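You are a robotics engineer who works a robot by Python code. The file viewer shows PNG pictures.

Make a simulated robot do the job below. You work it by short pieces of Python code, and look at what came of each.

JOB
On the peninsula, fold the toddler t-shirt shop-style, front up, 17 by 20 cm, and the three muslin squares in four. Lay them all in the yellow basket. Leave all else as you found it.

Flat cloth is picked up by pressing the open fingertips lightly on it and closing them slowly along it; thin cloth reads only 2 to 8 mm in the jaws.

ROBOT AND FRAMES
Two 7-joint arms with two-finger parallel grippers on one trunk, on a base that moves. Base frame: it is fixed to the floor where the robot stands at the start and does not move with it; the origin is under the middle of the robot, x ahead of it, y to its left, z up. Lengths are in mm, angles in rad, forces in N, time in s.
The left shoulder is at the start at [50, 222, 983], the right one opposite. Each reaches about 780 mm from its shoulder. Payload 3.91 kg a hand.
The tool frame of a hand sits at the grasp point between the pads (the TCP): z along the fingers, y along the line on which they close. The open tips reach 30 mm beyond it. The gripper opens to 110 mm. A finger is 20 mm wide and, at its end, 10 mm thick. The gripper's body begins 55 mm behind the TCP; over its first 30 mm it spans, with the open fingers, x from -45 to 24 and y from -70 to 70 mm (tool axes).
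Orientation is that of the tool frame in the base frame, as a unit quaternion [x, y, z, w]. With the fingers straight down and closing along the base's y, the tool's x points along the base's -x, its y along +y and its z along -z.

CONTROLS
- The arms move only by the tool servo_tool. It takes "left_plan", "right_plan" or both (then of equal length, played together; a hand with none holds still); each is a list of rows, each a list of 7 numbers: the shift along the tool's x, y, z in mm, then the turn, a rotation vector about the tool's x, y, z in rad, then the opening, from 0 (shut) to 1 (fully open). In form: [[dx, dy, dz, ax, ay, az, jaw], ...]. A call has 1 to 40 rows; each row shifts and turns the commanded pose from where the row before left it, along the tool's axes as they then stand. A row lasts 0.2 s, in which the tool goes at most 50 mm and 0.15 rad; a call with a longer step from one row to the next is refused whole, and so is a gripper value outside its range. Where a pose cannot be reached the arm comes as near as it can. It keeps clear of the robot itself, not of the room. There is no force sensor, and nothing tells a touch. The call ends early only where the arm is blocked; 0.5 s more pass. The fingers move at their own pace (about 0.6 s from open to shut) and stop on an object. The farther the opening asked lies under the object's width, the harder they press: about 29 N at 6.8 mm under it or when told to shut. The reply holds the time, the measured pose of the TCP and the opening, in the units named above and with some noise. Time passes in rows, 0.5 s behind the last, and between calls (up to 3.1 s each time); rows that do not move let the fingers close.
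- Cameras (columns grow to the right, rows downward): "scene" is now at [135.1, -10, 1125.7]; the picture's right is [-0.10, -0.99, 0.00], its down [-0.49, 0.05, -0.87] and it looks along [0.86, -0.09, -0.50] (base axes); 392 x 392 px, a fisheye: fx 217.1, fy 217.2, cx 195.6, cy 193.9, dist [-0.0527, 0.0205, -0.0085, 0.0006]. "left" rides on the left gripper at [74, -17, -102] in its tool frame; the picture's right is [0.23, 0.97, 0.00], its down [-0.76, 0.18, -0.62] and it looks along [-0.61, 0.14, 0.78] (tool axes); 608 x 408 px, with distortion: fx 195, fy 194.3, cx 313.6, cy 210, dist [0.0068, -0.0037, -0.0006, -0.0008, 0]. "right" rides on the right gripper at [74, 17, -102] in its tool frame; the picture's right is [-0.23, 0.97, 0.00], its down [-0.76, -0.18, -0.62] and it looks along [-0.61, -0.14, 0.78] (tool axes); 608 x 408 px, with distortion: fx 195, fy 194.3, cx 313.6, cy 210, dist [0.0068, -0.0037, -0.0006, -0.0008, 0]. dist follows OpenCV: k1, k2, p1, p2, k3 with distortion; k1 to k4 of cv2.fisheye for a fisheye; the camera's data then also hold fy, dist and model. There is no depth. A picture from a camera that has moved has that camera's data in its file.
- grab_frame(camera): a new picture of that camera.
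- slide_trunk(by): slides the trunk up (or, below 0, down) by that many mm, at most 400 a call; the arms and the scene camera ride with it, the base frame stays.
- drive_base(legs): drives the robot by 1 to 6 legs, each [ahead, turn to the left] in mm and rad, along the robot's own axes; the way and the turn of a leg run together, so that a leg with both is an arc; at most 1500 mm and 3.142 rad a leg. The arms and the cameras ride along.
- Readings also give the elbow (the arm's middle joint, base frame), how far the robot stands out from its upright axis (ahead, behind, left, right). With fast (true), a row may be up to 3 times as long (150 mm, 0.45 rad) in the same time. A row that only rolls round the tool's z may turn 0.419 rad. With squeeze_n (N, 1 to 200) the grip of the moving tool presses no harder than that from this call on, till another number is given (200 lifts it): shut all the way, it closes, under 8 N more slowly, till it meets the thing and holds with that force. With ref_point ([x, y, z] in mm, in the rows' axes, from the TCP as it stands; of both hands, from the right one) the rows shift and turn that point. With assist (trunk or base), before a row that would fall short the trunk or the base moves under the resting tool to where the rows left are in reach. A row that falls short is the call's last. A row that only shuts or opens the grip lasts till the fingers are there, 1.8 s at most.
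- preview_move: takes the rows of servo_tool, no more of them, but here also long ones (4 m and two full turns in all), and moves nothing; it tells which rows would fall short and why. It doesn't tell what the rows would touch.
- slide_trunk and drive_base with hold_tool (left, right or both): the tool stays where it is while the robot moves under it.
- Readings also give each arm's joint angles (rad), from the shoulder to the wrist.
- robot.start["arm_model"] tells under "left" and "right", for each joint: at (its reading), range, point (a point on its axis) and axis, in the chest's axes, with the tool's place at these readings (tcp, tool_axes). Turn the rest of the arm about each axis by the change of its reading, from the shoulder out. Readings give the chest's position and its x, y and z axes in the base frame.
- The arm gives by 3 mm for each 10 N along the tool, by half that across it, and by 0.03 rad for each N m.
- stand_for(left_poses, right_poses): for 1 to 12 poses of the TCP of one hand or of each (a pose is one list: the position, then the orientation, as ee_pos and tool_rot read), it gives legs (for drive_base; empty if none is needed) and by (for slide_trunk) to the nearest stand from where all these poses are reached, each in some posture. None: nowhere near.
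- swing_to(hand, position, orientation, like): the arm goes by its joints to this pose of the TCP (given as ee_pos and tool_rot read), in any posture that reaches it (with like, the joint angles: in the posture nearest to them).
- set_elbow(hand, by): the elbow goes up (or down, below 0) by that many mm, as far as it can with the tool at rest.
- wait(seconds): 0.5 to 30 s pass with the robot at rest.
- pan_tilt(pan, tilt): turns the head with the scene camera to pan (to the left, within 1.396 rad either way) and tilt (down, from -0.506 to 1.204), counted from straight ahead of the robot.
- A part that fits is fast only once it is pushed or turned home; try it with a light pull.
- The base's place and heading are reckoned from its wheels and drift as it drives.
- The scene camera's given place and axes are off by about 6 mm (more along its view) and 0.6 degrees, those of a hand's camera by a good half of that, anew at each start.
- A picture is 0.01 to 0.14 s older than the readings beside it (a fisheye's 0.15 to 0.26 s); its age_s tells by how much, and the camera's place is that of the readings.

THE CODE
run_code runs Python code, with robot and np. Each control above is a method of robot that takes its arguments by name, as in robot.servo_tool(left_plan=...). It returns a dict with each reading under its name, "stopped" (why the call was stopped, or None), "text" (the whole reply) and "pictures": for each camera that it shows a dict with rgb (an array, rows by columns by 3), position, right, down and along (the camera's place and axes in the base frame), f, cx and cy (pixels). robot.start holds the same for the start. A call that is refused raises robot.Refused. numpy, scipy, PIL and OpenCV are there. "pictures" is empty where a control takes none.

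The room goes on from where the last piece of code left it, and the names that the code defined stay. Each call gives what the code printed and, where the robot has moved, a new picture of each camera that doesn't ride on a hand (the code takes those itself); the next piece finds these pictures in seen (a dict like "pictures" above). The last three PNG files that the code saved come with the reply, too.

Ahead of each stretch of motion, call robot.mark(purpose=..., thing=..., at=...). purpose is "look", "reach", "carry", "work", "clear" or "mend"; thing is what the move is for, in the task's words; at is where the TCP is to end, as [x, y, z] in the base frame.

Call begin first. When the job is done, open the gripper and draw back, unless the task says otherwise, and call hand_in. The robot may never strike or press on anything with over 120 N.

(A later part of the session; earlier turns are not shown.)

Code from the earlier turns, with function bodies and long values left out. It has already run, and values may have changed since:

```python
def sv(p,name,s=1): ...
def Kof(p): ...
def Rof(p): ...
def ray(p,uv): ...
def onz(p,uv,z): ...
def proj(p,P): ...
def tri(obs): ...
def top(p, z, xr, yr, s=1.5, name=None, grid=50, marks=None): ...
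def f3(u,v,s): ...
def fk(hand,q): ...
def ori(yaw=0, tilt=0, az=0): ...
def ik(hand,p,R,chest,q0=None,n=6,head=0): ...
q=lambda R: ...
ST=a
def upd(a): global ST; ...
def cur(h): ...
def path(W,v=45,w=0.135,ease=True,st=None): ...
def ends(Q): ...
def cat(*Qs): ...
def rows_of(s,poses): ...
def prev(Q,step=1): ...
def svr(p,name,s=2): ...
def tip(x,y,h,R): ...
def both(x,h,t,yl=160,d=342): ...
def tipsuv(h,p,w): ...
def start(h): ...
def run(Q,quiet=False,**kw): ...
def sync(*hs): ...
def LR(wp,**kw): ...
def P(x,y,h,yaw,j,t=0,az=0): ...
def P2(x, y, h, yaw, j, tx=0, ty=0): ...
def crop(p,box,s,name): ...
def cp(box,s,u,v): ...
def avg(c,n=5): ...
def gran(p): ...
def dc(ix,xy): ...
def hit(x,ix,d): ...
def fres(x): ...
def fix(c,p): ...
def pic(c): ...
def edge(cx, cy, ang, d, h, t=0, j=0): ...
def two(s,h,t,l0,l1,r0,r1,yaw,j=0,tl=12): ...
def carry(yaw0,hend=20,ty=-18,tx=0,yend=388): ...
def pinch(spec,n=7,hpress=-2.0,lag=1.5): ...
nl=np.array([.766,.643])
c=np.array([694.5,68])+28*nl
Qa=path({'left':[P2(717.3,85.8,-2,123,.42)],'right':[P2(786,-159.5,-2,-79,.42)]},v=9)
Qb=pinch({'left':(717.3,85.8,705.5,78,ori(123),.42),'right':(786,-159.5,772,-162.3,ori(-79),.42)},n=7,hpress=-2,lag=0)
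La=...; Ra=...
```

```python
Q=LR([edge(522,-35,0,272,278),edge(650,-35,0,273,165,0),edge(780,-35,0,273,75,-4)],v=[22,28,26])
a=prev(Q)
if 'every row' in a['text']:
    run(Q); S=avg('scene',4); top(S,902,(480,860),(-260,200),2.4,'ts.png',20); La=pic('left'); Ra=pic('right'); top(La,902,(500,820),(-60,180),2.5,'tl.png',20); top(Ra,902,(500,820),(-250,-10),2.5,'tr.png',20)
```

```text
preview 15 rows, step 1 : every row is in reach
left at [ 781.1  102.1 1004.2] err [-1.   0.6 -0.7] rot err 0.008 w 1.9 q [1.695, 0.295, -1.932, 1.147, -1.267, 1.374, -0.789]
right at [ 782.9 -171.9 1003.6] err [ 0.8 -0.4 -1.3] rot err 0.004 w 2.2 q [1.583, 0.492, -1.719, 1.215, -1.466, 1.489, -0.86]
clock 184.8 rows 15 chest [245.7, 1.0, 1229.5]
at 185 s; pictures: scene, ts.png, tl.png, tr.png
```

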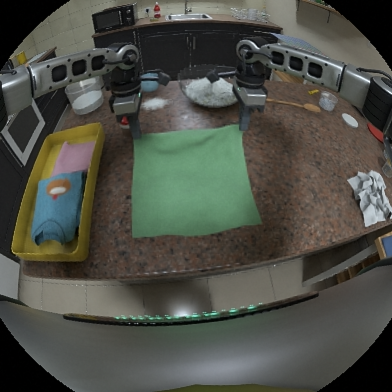

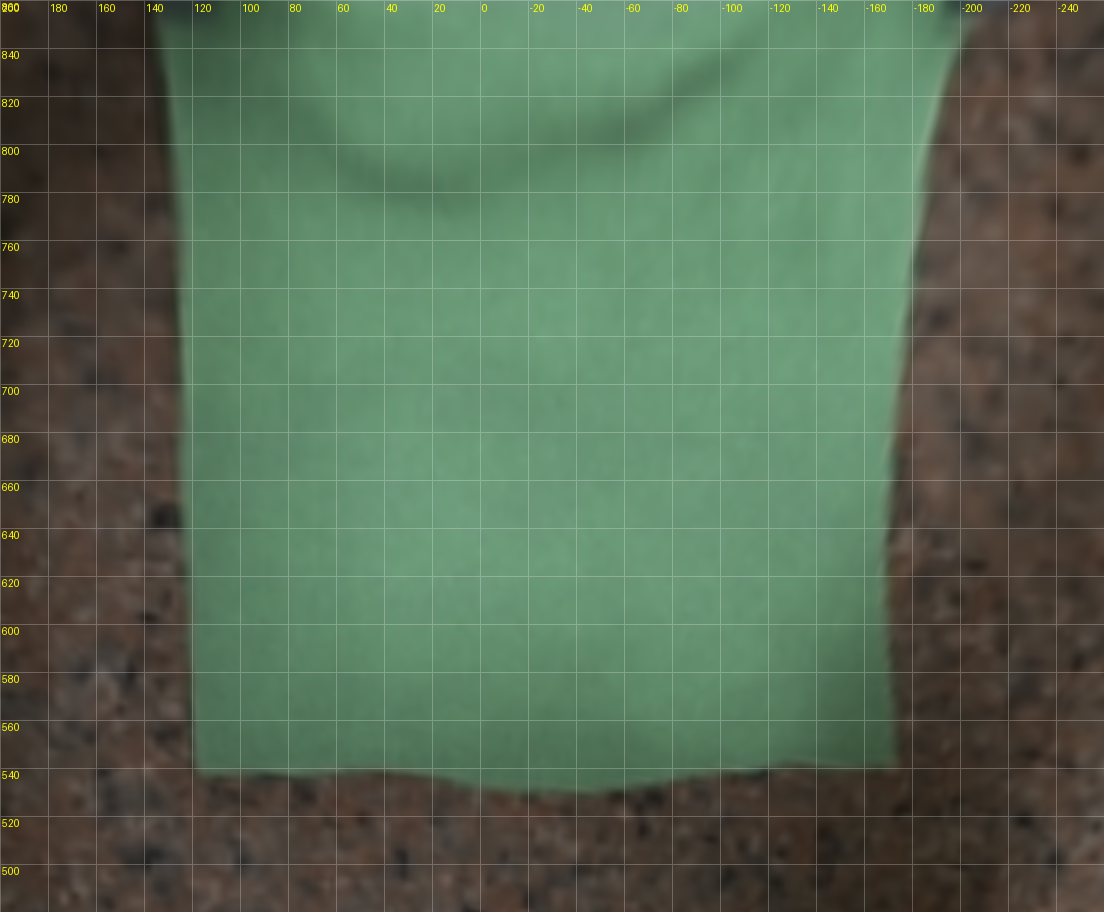

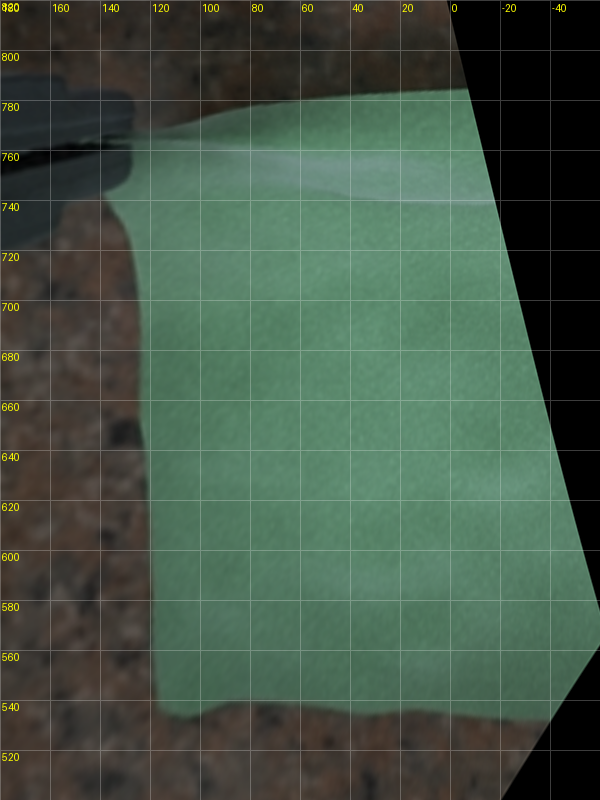

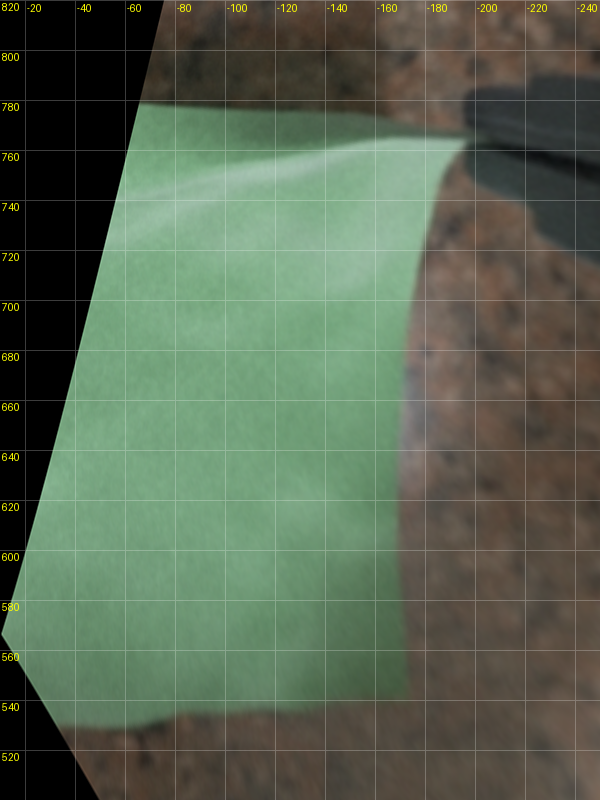

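```python
Q=LR([edge(690,-31,.5,272,98,6),edge(610,-28,1,272,58,16),edge(571,-27,1,272,15,20)],v=[26,26,18])
a=prev(Q)
if 'every row' in a['text']:
    run(Q); S=avg('scene',4); top(S,904,(480,780),(-230,180),2.6,'ts.png',20); La=pic('left'); Ra=pic('right'); top(La,903,(500,740),(-20,180),3.5,'tl.png',20); top(Ra,903,(500,740),(-230,-30),3.5,'tr.png',20)
```

```text
preview 12 rows, step 1 : every row is in reach
left at [557.1 109.3 943. ] err [-1.3  0.5 -0.2] rot err 0.009 w 1.9 q [1.751, 0.494, -2.225, 2.395, -2.244, 1.22, 0.52]
right at [ 563.9 -162.9  942.7] err [ 0.8  0.3 -0.5] rot err 0.005 w 2.2 q [1.456, 0.894, -1.962, 2.449, -2.356, 1.356, 0.113]
clock 187.8 rows 12 chest [245.7, 1.2, 1228.4]
at 188 s; pictures: scene, ts.png, tl.png, tr.png
```

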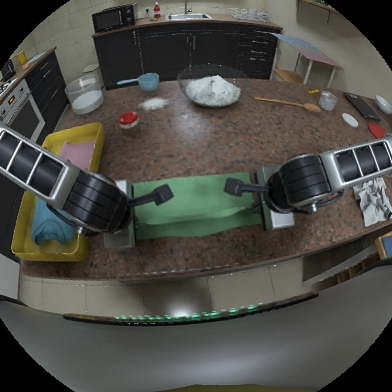

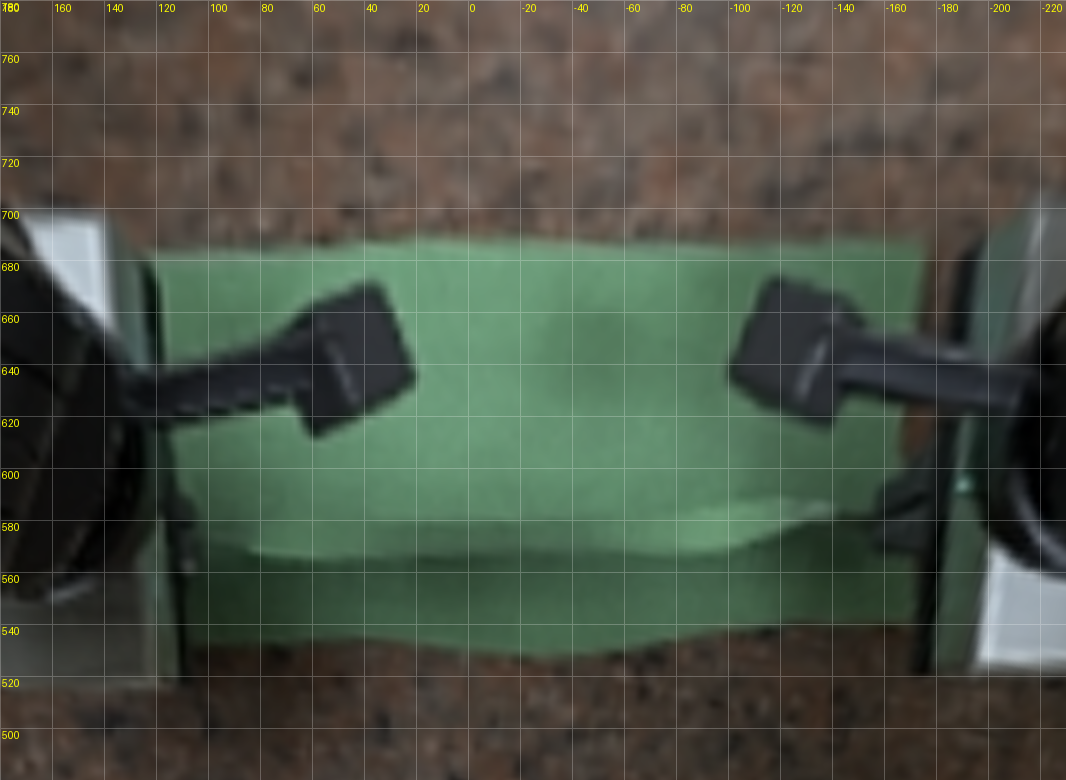

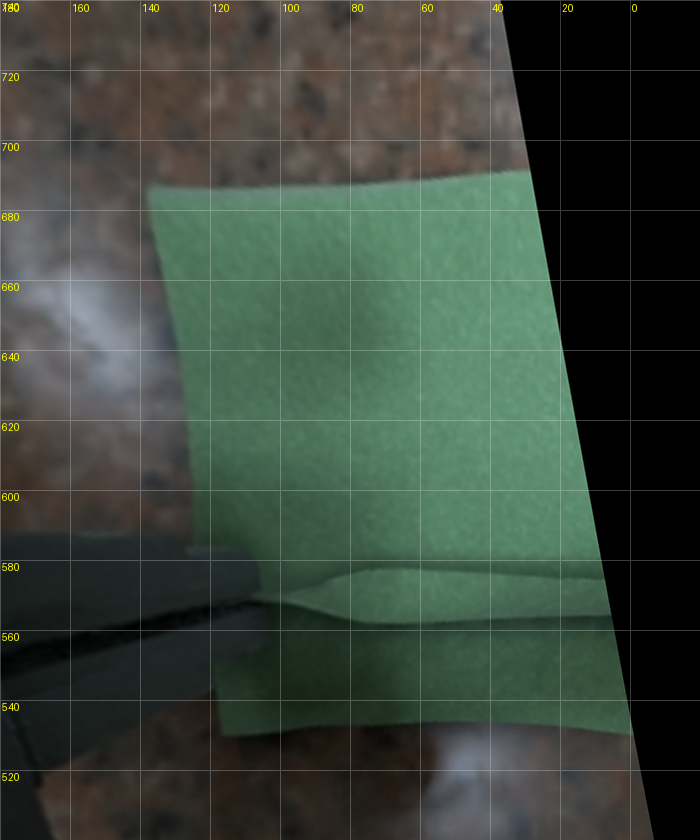

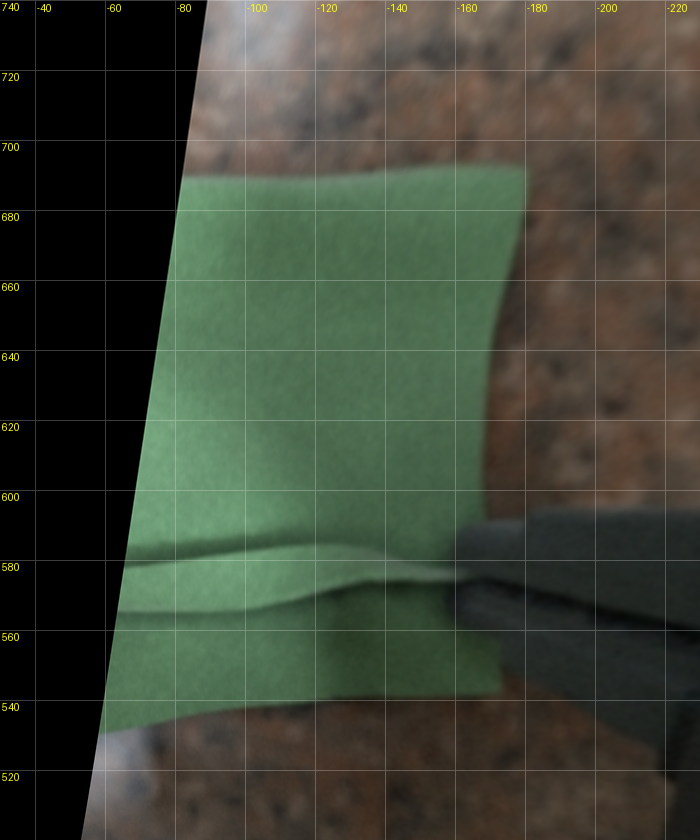

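```python
robot.mark(purpose='clear',thing='green muslin square',at=[535,-163,990])
Qa=LR([edge(566,-27,1.7,272,14,17),edge(563,-27,1.7,272,17,14,.3)],v=[6,1.5],ease=False)
Qb=LR([edge(535,-27,1.7,272,18,5,.32),edge(525,-27,1.7,272,55,0,.36)],v=[14,26],st=ends(Qa))
Q=cat(Qa,Qb)
Qc=path({'left':[P2(540,0,90,45,.4,2),P2(556,-160,75,0,.4,4,0)],'right':[P2(640,-190,90,-135,.4,0),P2(666,-163,75,-180,.4,-3)]},st=ends(Q))
a=prev(cat(Q,Qc))
if 'every row' in a['text']:
    run(Q,quiet=True); robot.mark(purpose='reach',thing='green muslin square',at=[666,-145,931]); run(Qc)
    S=avg('scene',3); top(S,904,(480,780),(-230,180),2.6,'ts.png',20); La=pic('left'); Ra=pic('right'); top(La,903,(490,730),(-230,10),3.5,'tl.png',20); top(Ra,903,(490,730),(-230,10),3.5,'tr.png',20)
```

```text
preview 22 rows, step 1 : every row is in reach
left at [ 552.2 -159.4 1005.4] err [-1.7  0.6  0.5] rot err 0.008 w 43.7 q [1.735, -0.297, -1.815, 1.501, -1.449, 1.307, -1.374]
right at [ 668.8 -163.3 1004.4] err [ 1.2 -0.3 -0.6] rot err 0.007 w 43.3 q [1.625, 0.737, -1.754, 1.831, -1.525, 1.438, 1.086]
clock 193.3 rows 13 chest [245.7, 1.0, 1229.3]
at 193 s; pictures: scene, ts.png, tl.png, tr.png
```

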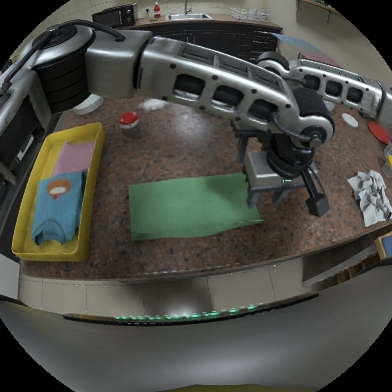

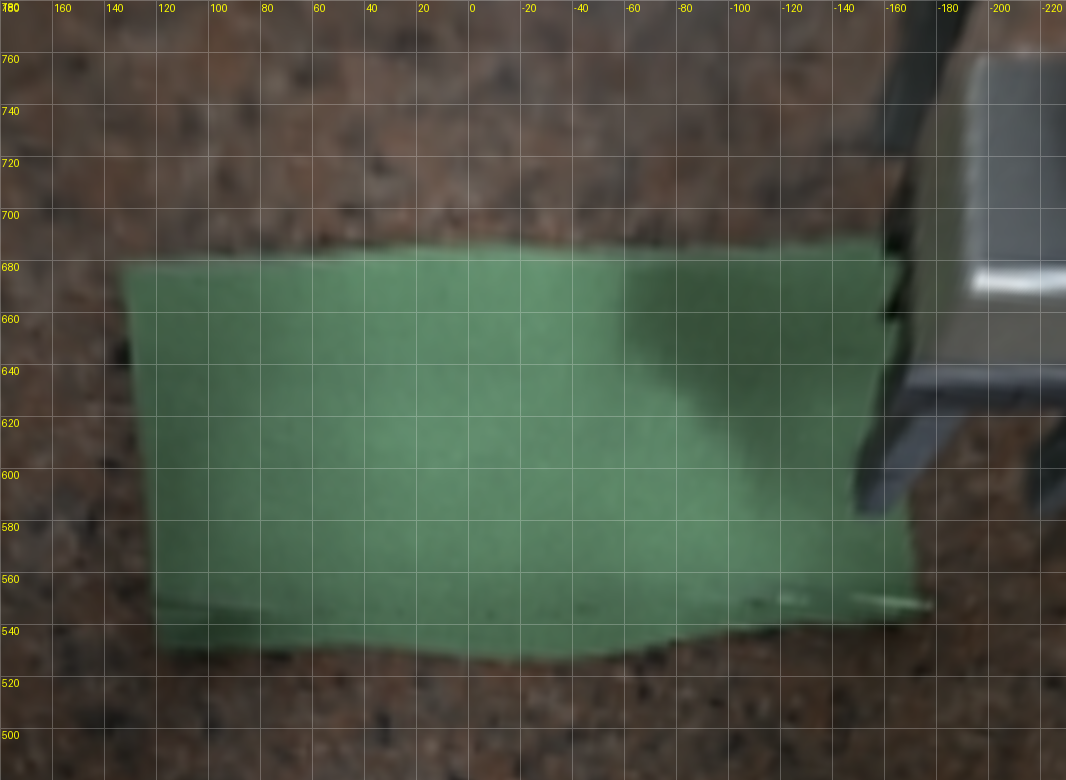

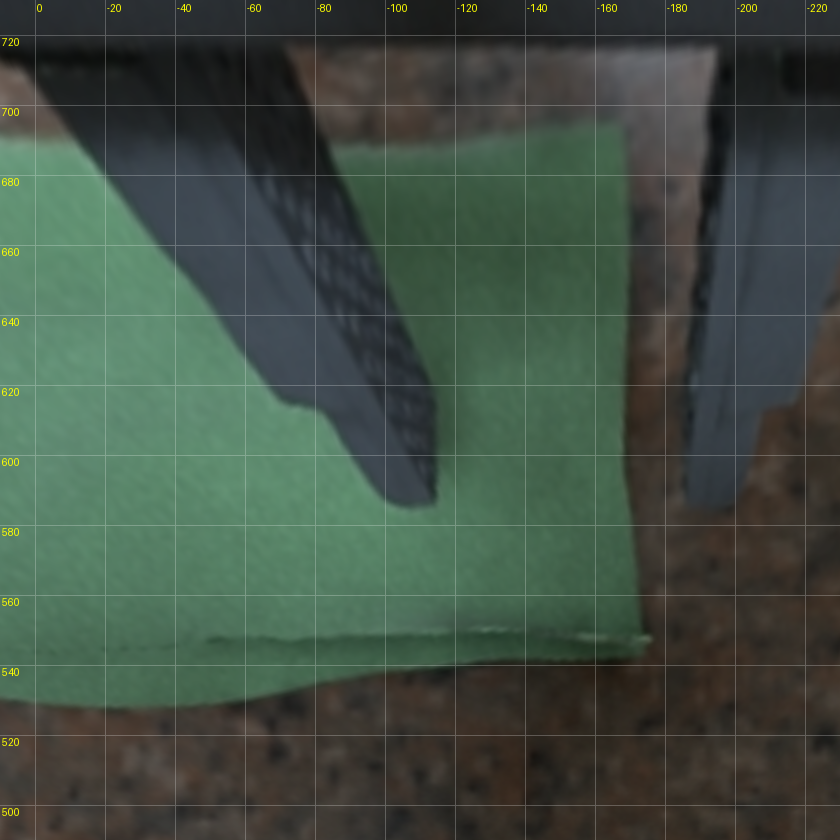

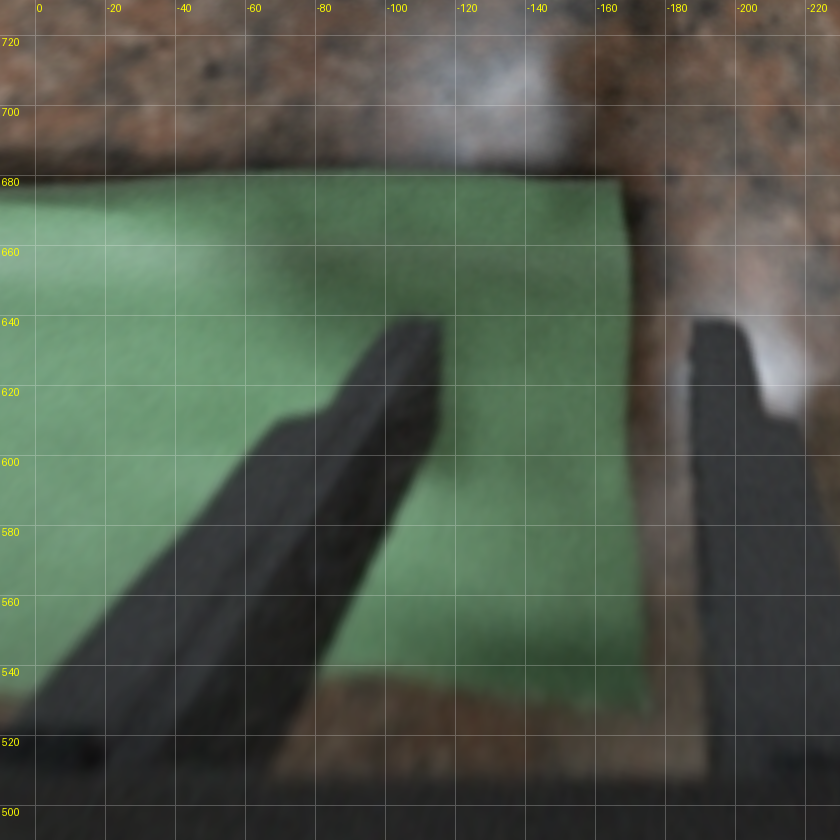

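```python
Ra_,Rb_=P2(0,0,0,0,0,4)[1],P2(0,0,0,-180,0,-3)[1]
Qa=path({'left':[P2(557,-162,14,0,.4,4),P2(557,-162,-2,0,.4,4)],'right':[P2(666,-158,14,-180,.4,-3),P2(666,-158,-2,-180,.4,-3)]},v=[36,8])
Qb=pinch({'left':(557,-162,557,-146,Ra_,.4),'right':(666,-158,666,-142,Rb_,.4)},n=7,lag=0.3)
Q=cat(Qa,Qb); a=prev(Q)
if 'every row' in a['text']:
    run(Q); sv(pic('left'),'left.png',2); sv(pic('right'),'right.png',2); S=avg('scene',3); top(S,904,(480,740),(-80,180),3.5,'ts.png',20)
```

```text
preview 14 rows, step 1 : every row is in reach
left at [ 552.5 -145.9  932. ] err [-2.4  0.1  4.1] rot err 0.008 w 11.1 q [1.59, -0.279, -1.934, 1.511, -1.599, 1.211, -1.337]
right at [ 669.2 -142.3  931.3] err [ 1.6 -0.3  3.4] rot err 0.006 w 2.2 q [1.501, 0.642, -1.827, 1.752, -1.634, 1.306, 1.119]
clock 196.5 rows 14 chest [244.5, 1.1, 1225.3]
at 197 s; pictures: scene, left.png, right.png, ts.png
```

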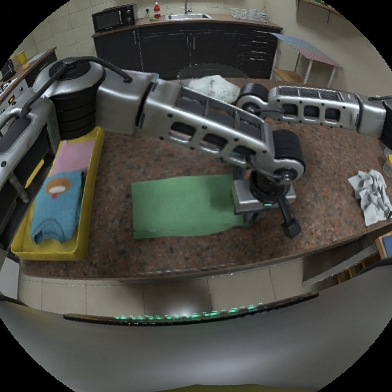

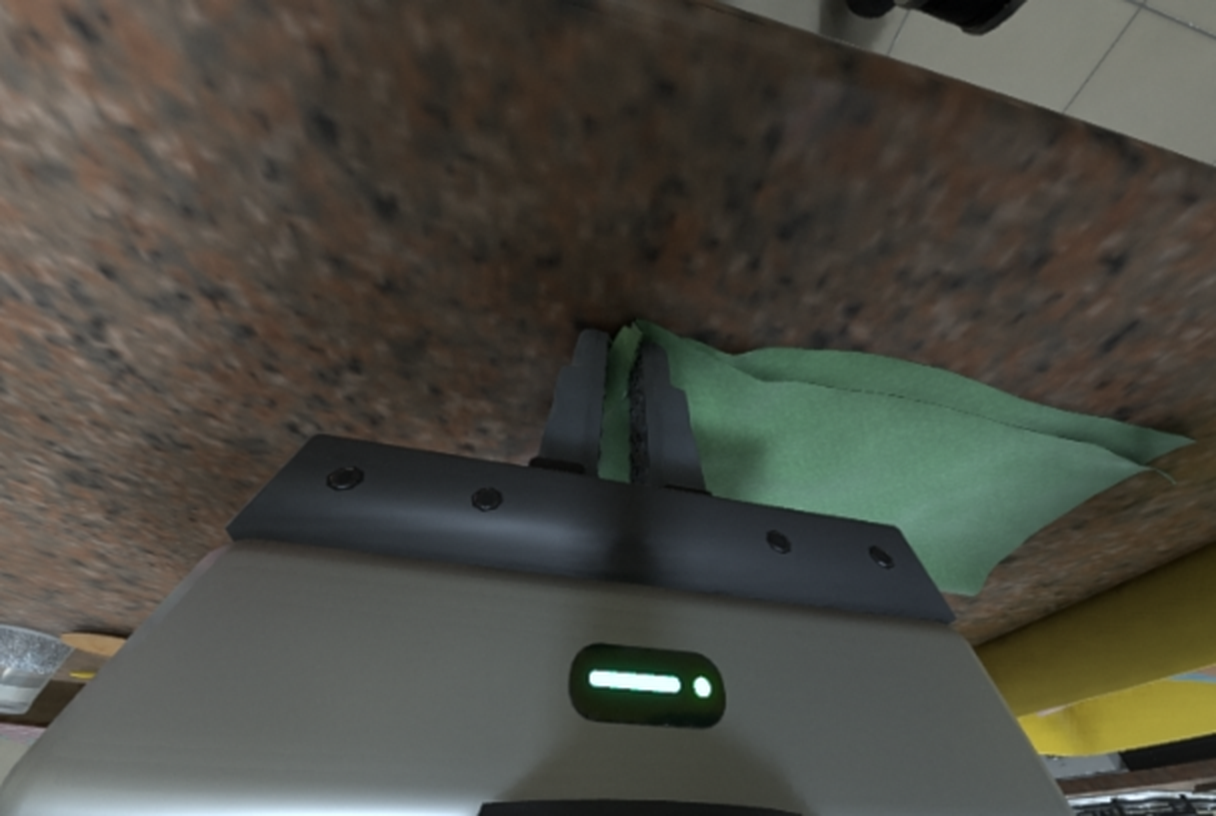

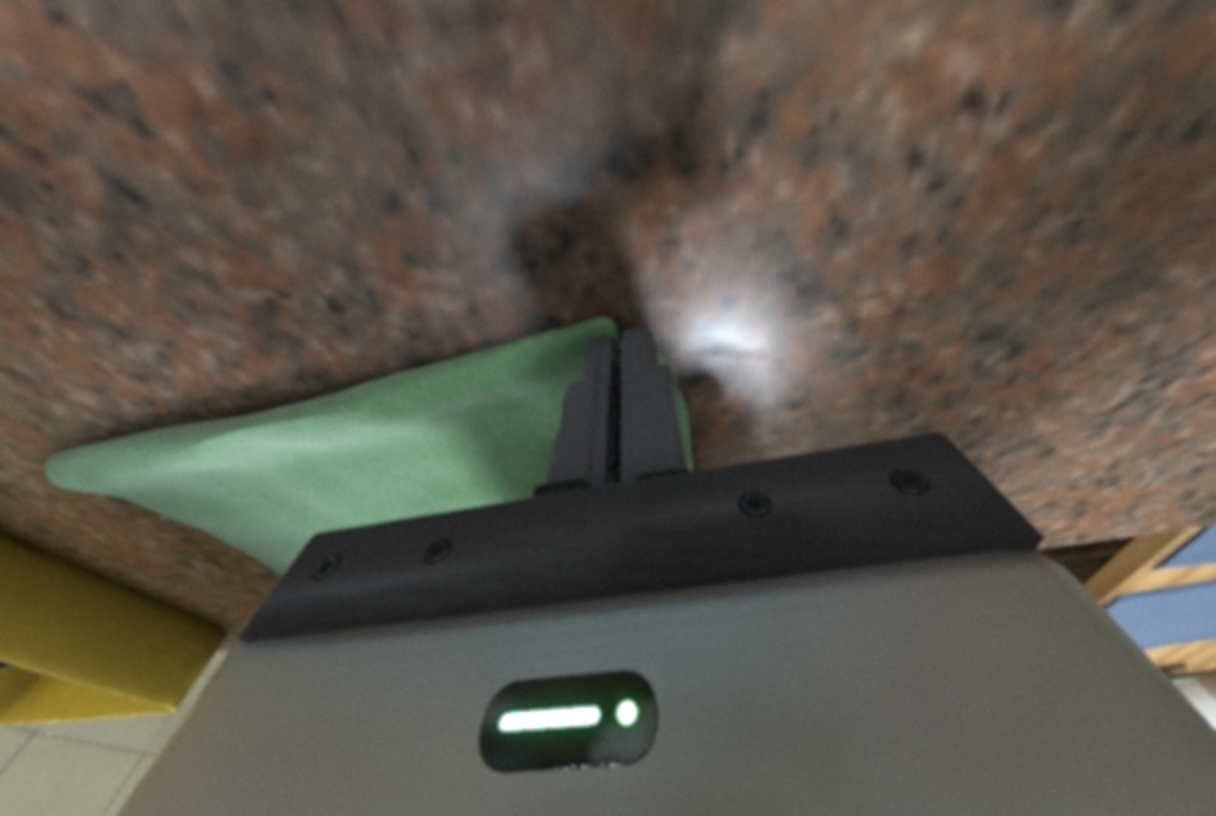

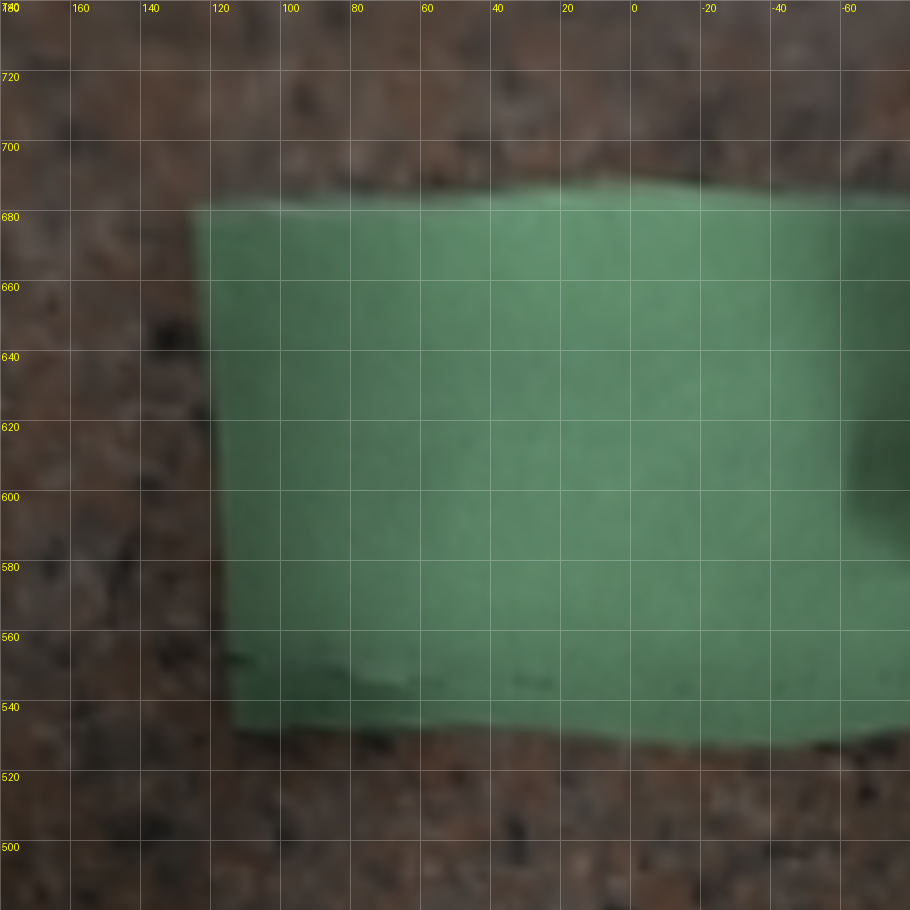

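```python
robot.mark(purpose='work',thing='green muslin square',at=[662,100,950])
def two2(s,h,t,l0,l1,r0,r1,yaw,j=0,tr=12):
    l=np.array(l0)+(np.array(l1)-l0)*s; r=np.array(r0)+(np.array(r1)-r0)*s; yw=yaw*min(s,1)
    return P2(*l,h,yw,j,4,-t),P2(*r,h,yw-180,j,-3,-min(t,tr))
F=dict(l0=(557,-146),l1=(552,82),r0=(666,-142),r1=(661,92),yaw=4)
Q=LR([two2(.08,42,3,**F),two2(.36,88,10,**F),two2(.64,85,16,**F),two2(.9,48,20,**F),two2(1,22,20,**F)],v=[22,28,28,24,16])
a=prev(Q)
if 'every row' in a['text']:
    run(Q); S=avg('scene',3); top(S,908,(480,740),(-80,180),3.5,'ts.png',20); La=pic('left'); Ra=pic('right'); sv(La,'left.png',2); sv(Ra,'right.png',2)
```

```text
preview 14 rows, step 1 : every row is in reach
left at [548.6  93.9 950.6] err [-1.3  1.7  0.5] rot err 0.006 w 11.1 q [1.599, 0.819, -2.044, 2.325, -1.955, 0.887, -1.468]
right at [663.4  97.9 951. ] err [ 0.8 -0.3 -0.3] rot err 0.008 w 2.2 q [1.48, -0.257, -1.813, 1.035, -1.546, 1.55, 1.237]
clock 199.8 rows 14 chest [245.6, 1.1, 1232.9]
at 200 s; pictures: scene, ts.png, left.png, right.png
```

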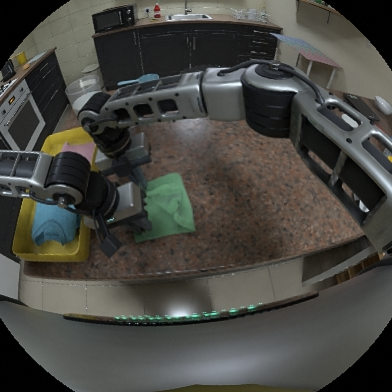

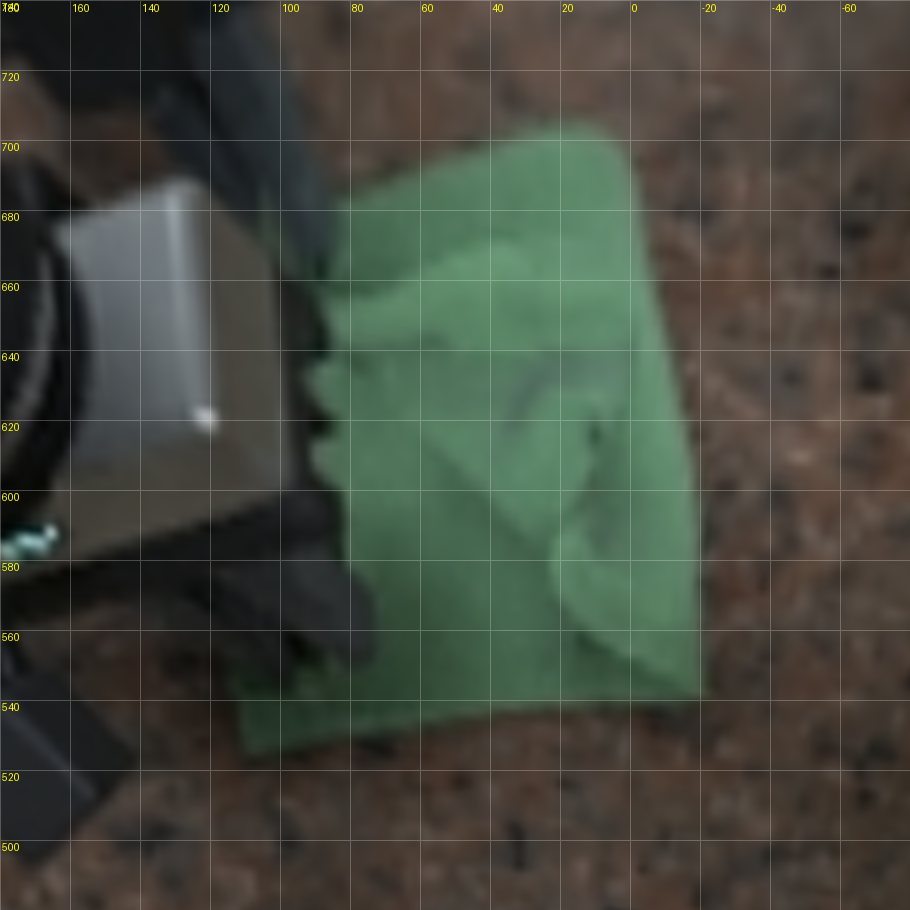

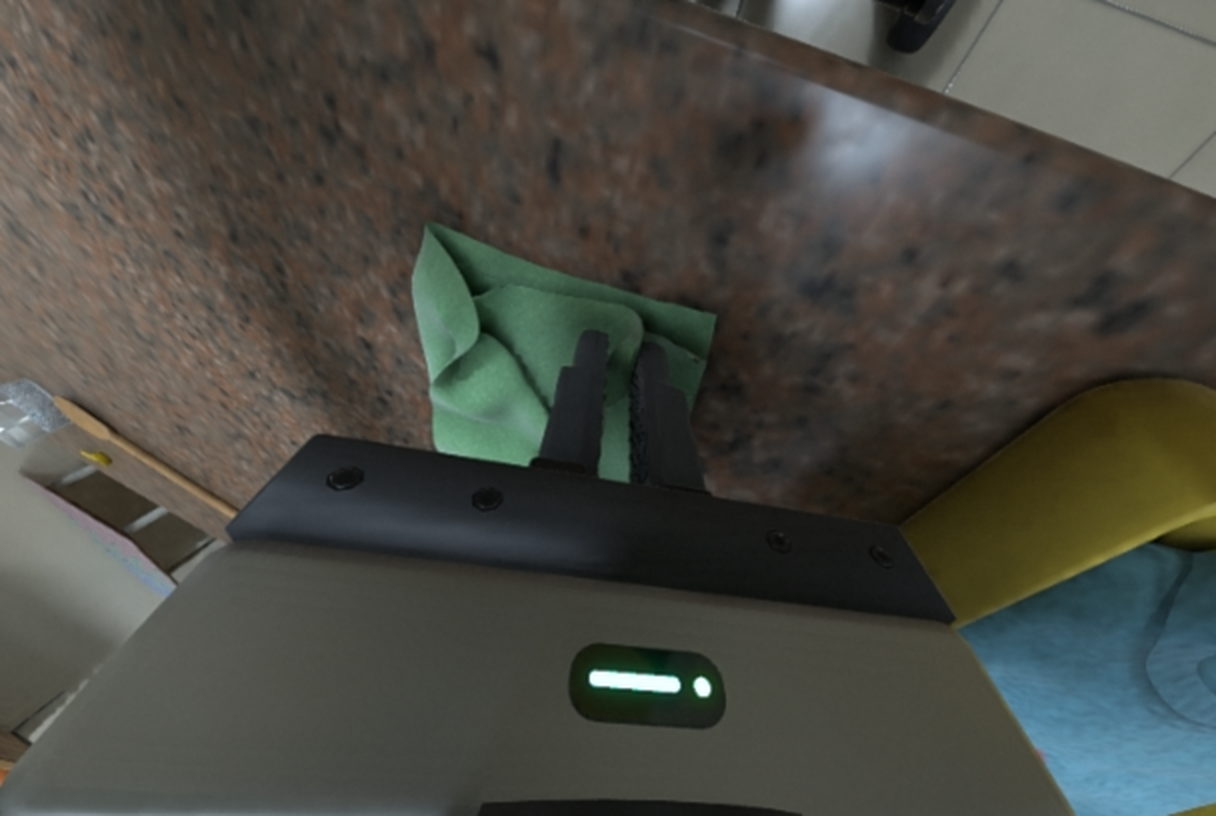

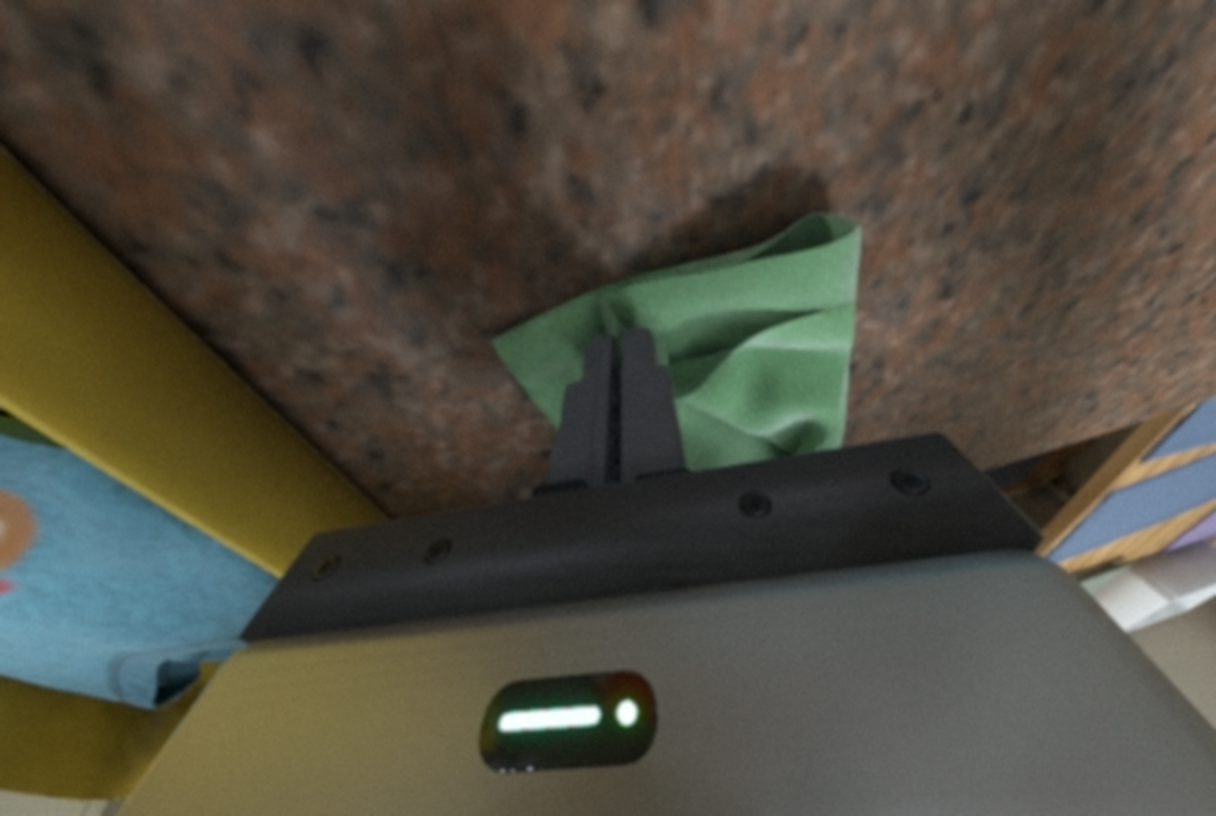

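```python
La=avg('left',4); Ra=avg('right',4); S=avg('scene',8)
crop(La,(190,95,380,240),6,'c1.png'); crop(Ra,(235,90,445,245),5,'c2.png'); crop(S,(120,160,210,250),11,'c3.png')
```

```text
at 200 s; pictures: c1.png, c2.png, c3.png
```

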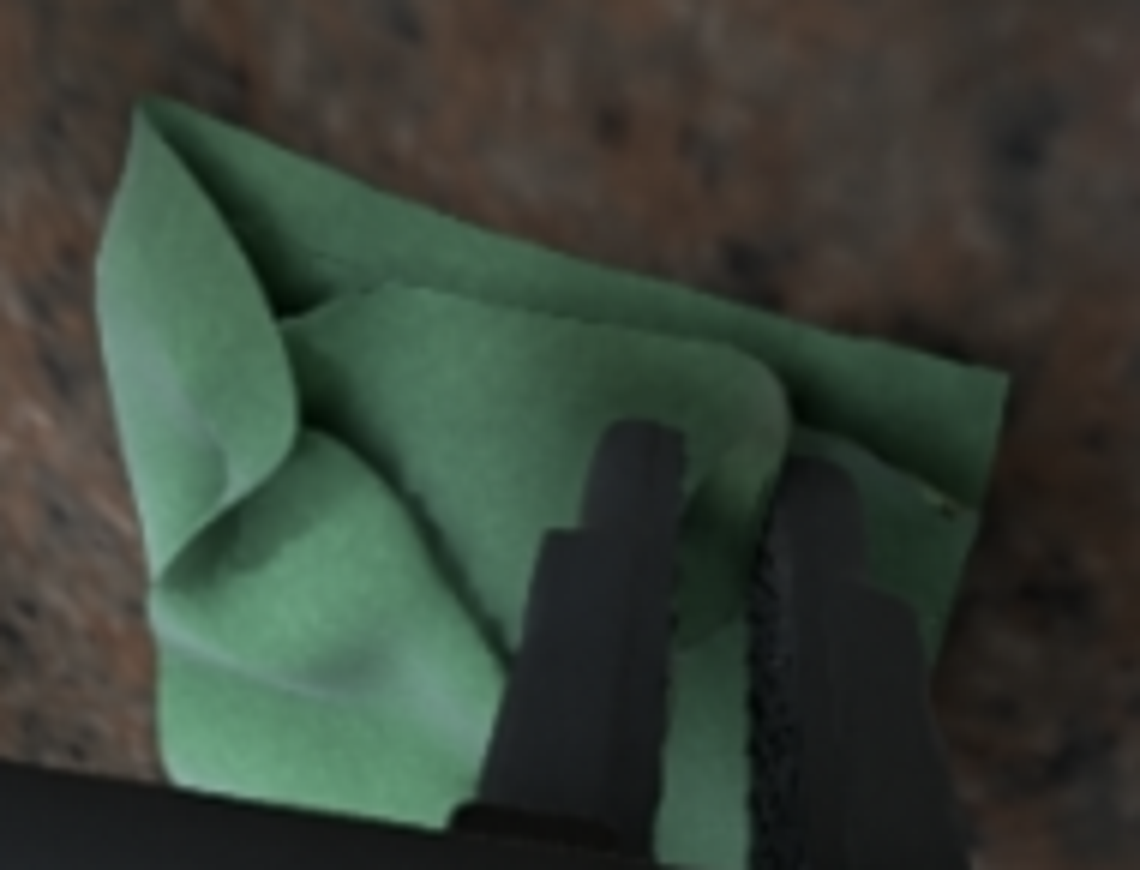

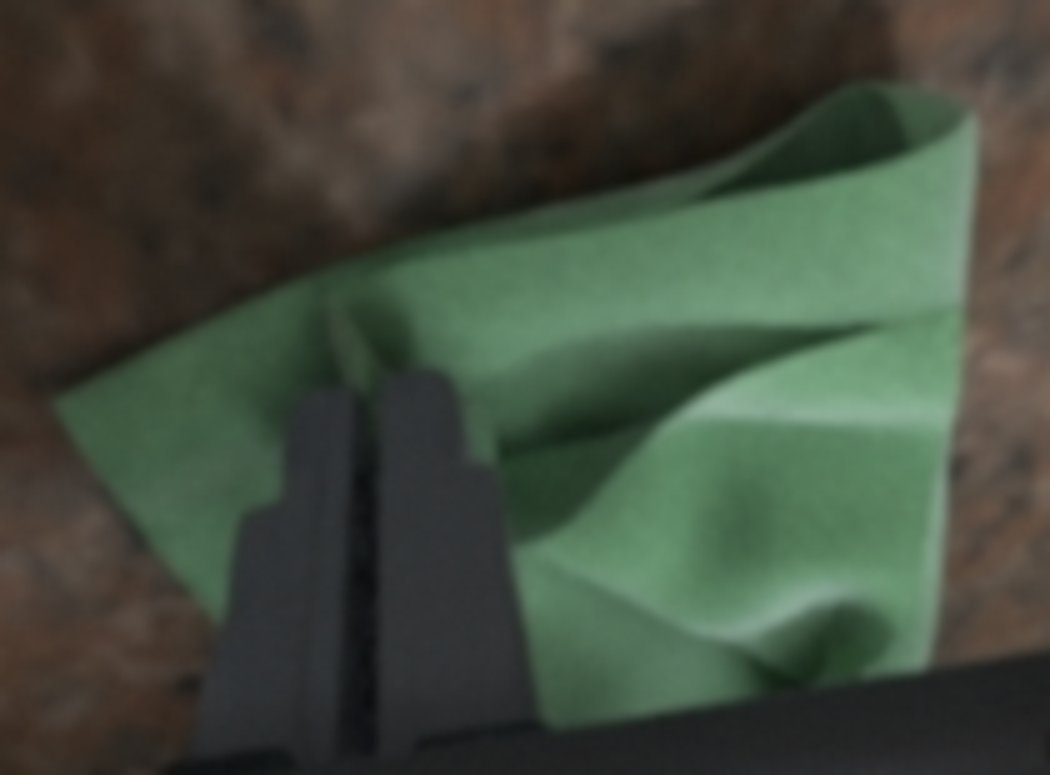

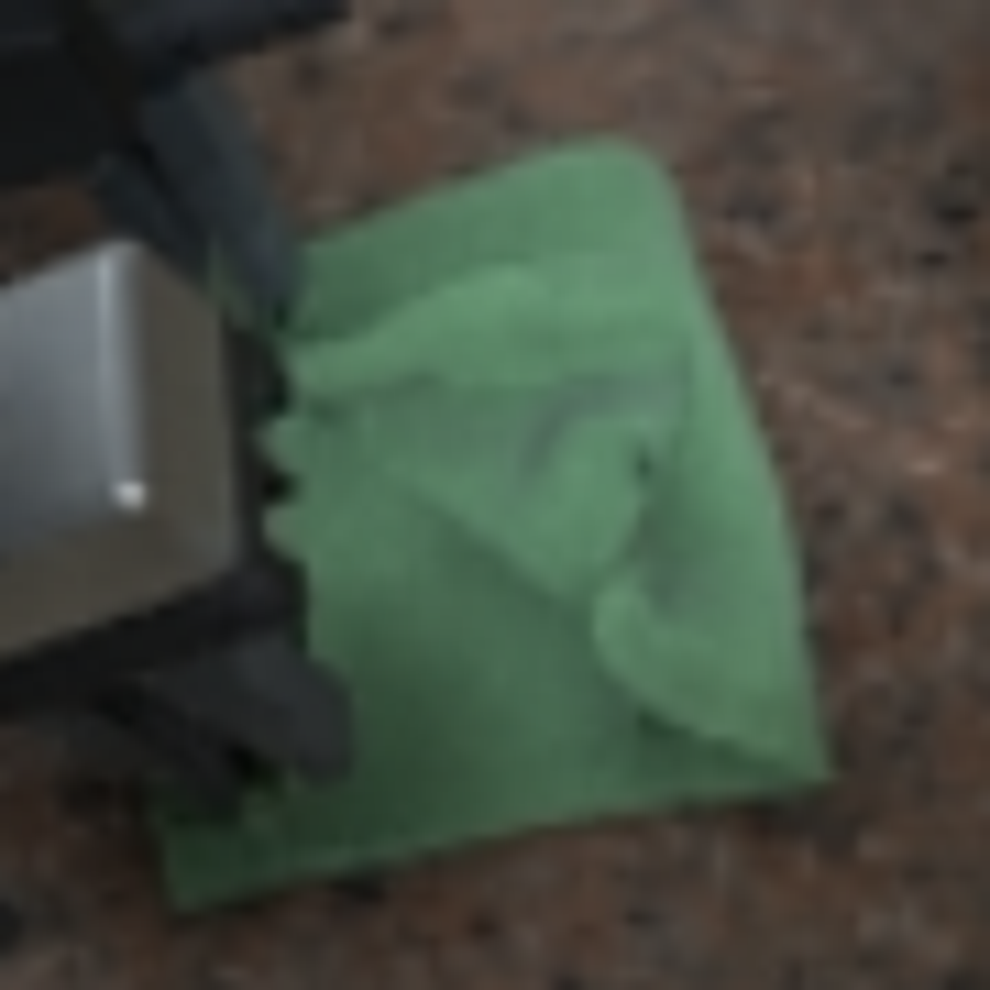

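```python
robot.mark(purpose='clear',thing='green muslin square',at=[552,105,1000])
Qa=LR([two2(1.005,20,18,**F),two2(1.025,25,14,**F,j=.32,tr=9)],v=[6,1.5],ease=False)
a1=two2(1.14,26,6,**F,j=.35,tr=2)
Qb=path({'left':[a1[0],P2(552,116,72,8,.36,3,0),P2(585,40,95,35,.36,0,0)],'right':[a1[1],P2(668,118,78,-176,.38,-2,2),P2(700,-130,150,-172,.38)]},v=[14,28,45],st=ends(Qa))
Q=cat(Qa,Qb); a=prev(Q)
if 'every row' in a['text']:
    run(Q); S=avg('scene',6); La=avg('left',4); Ra=avg('right',3); top(La,912,(490,730),(-70,170),4,'tl.png',20); top(S,912,(490,730),(-70,170),4,'ts.png',20); sv(Ra,'right.png',2)
```

```text
preview 19 rows, step 1 : every row is in reach
left at [ 583.8   40.4 1025.3] err [-1.2  0.4  0.3] rot err 0.008 w 39.2 q [1.81, 0.387, -1.876, 2.033, -1.457, 1.286, -0.939]
right at [ 700.6 -130.3 1079.1] err [ 0.6 -0.3 -0.9] rot err 0.005 w 41.4 q [1.705, 0.611, -1.634, 1.698, -1.457, 1.569, 0.946]
clock 203.9 rows 19 chest [245.7, 0.8, 1233.6]
at 204 s; pictures: scene, tl.png, ts.png, right.png
```

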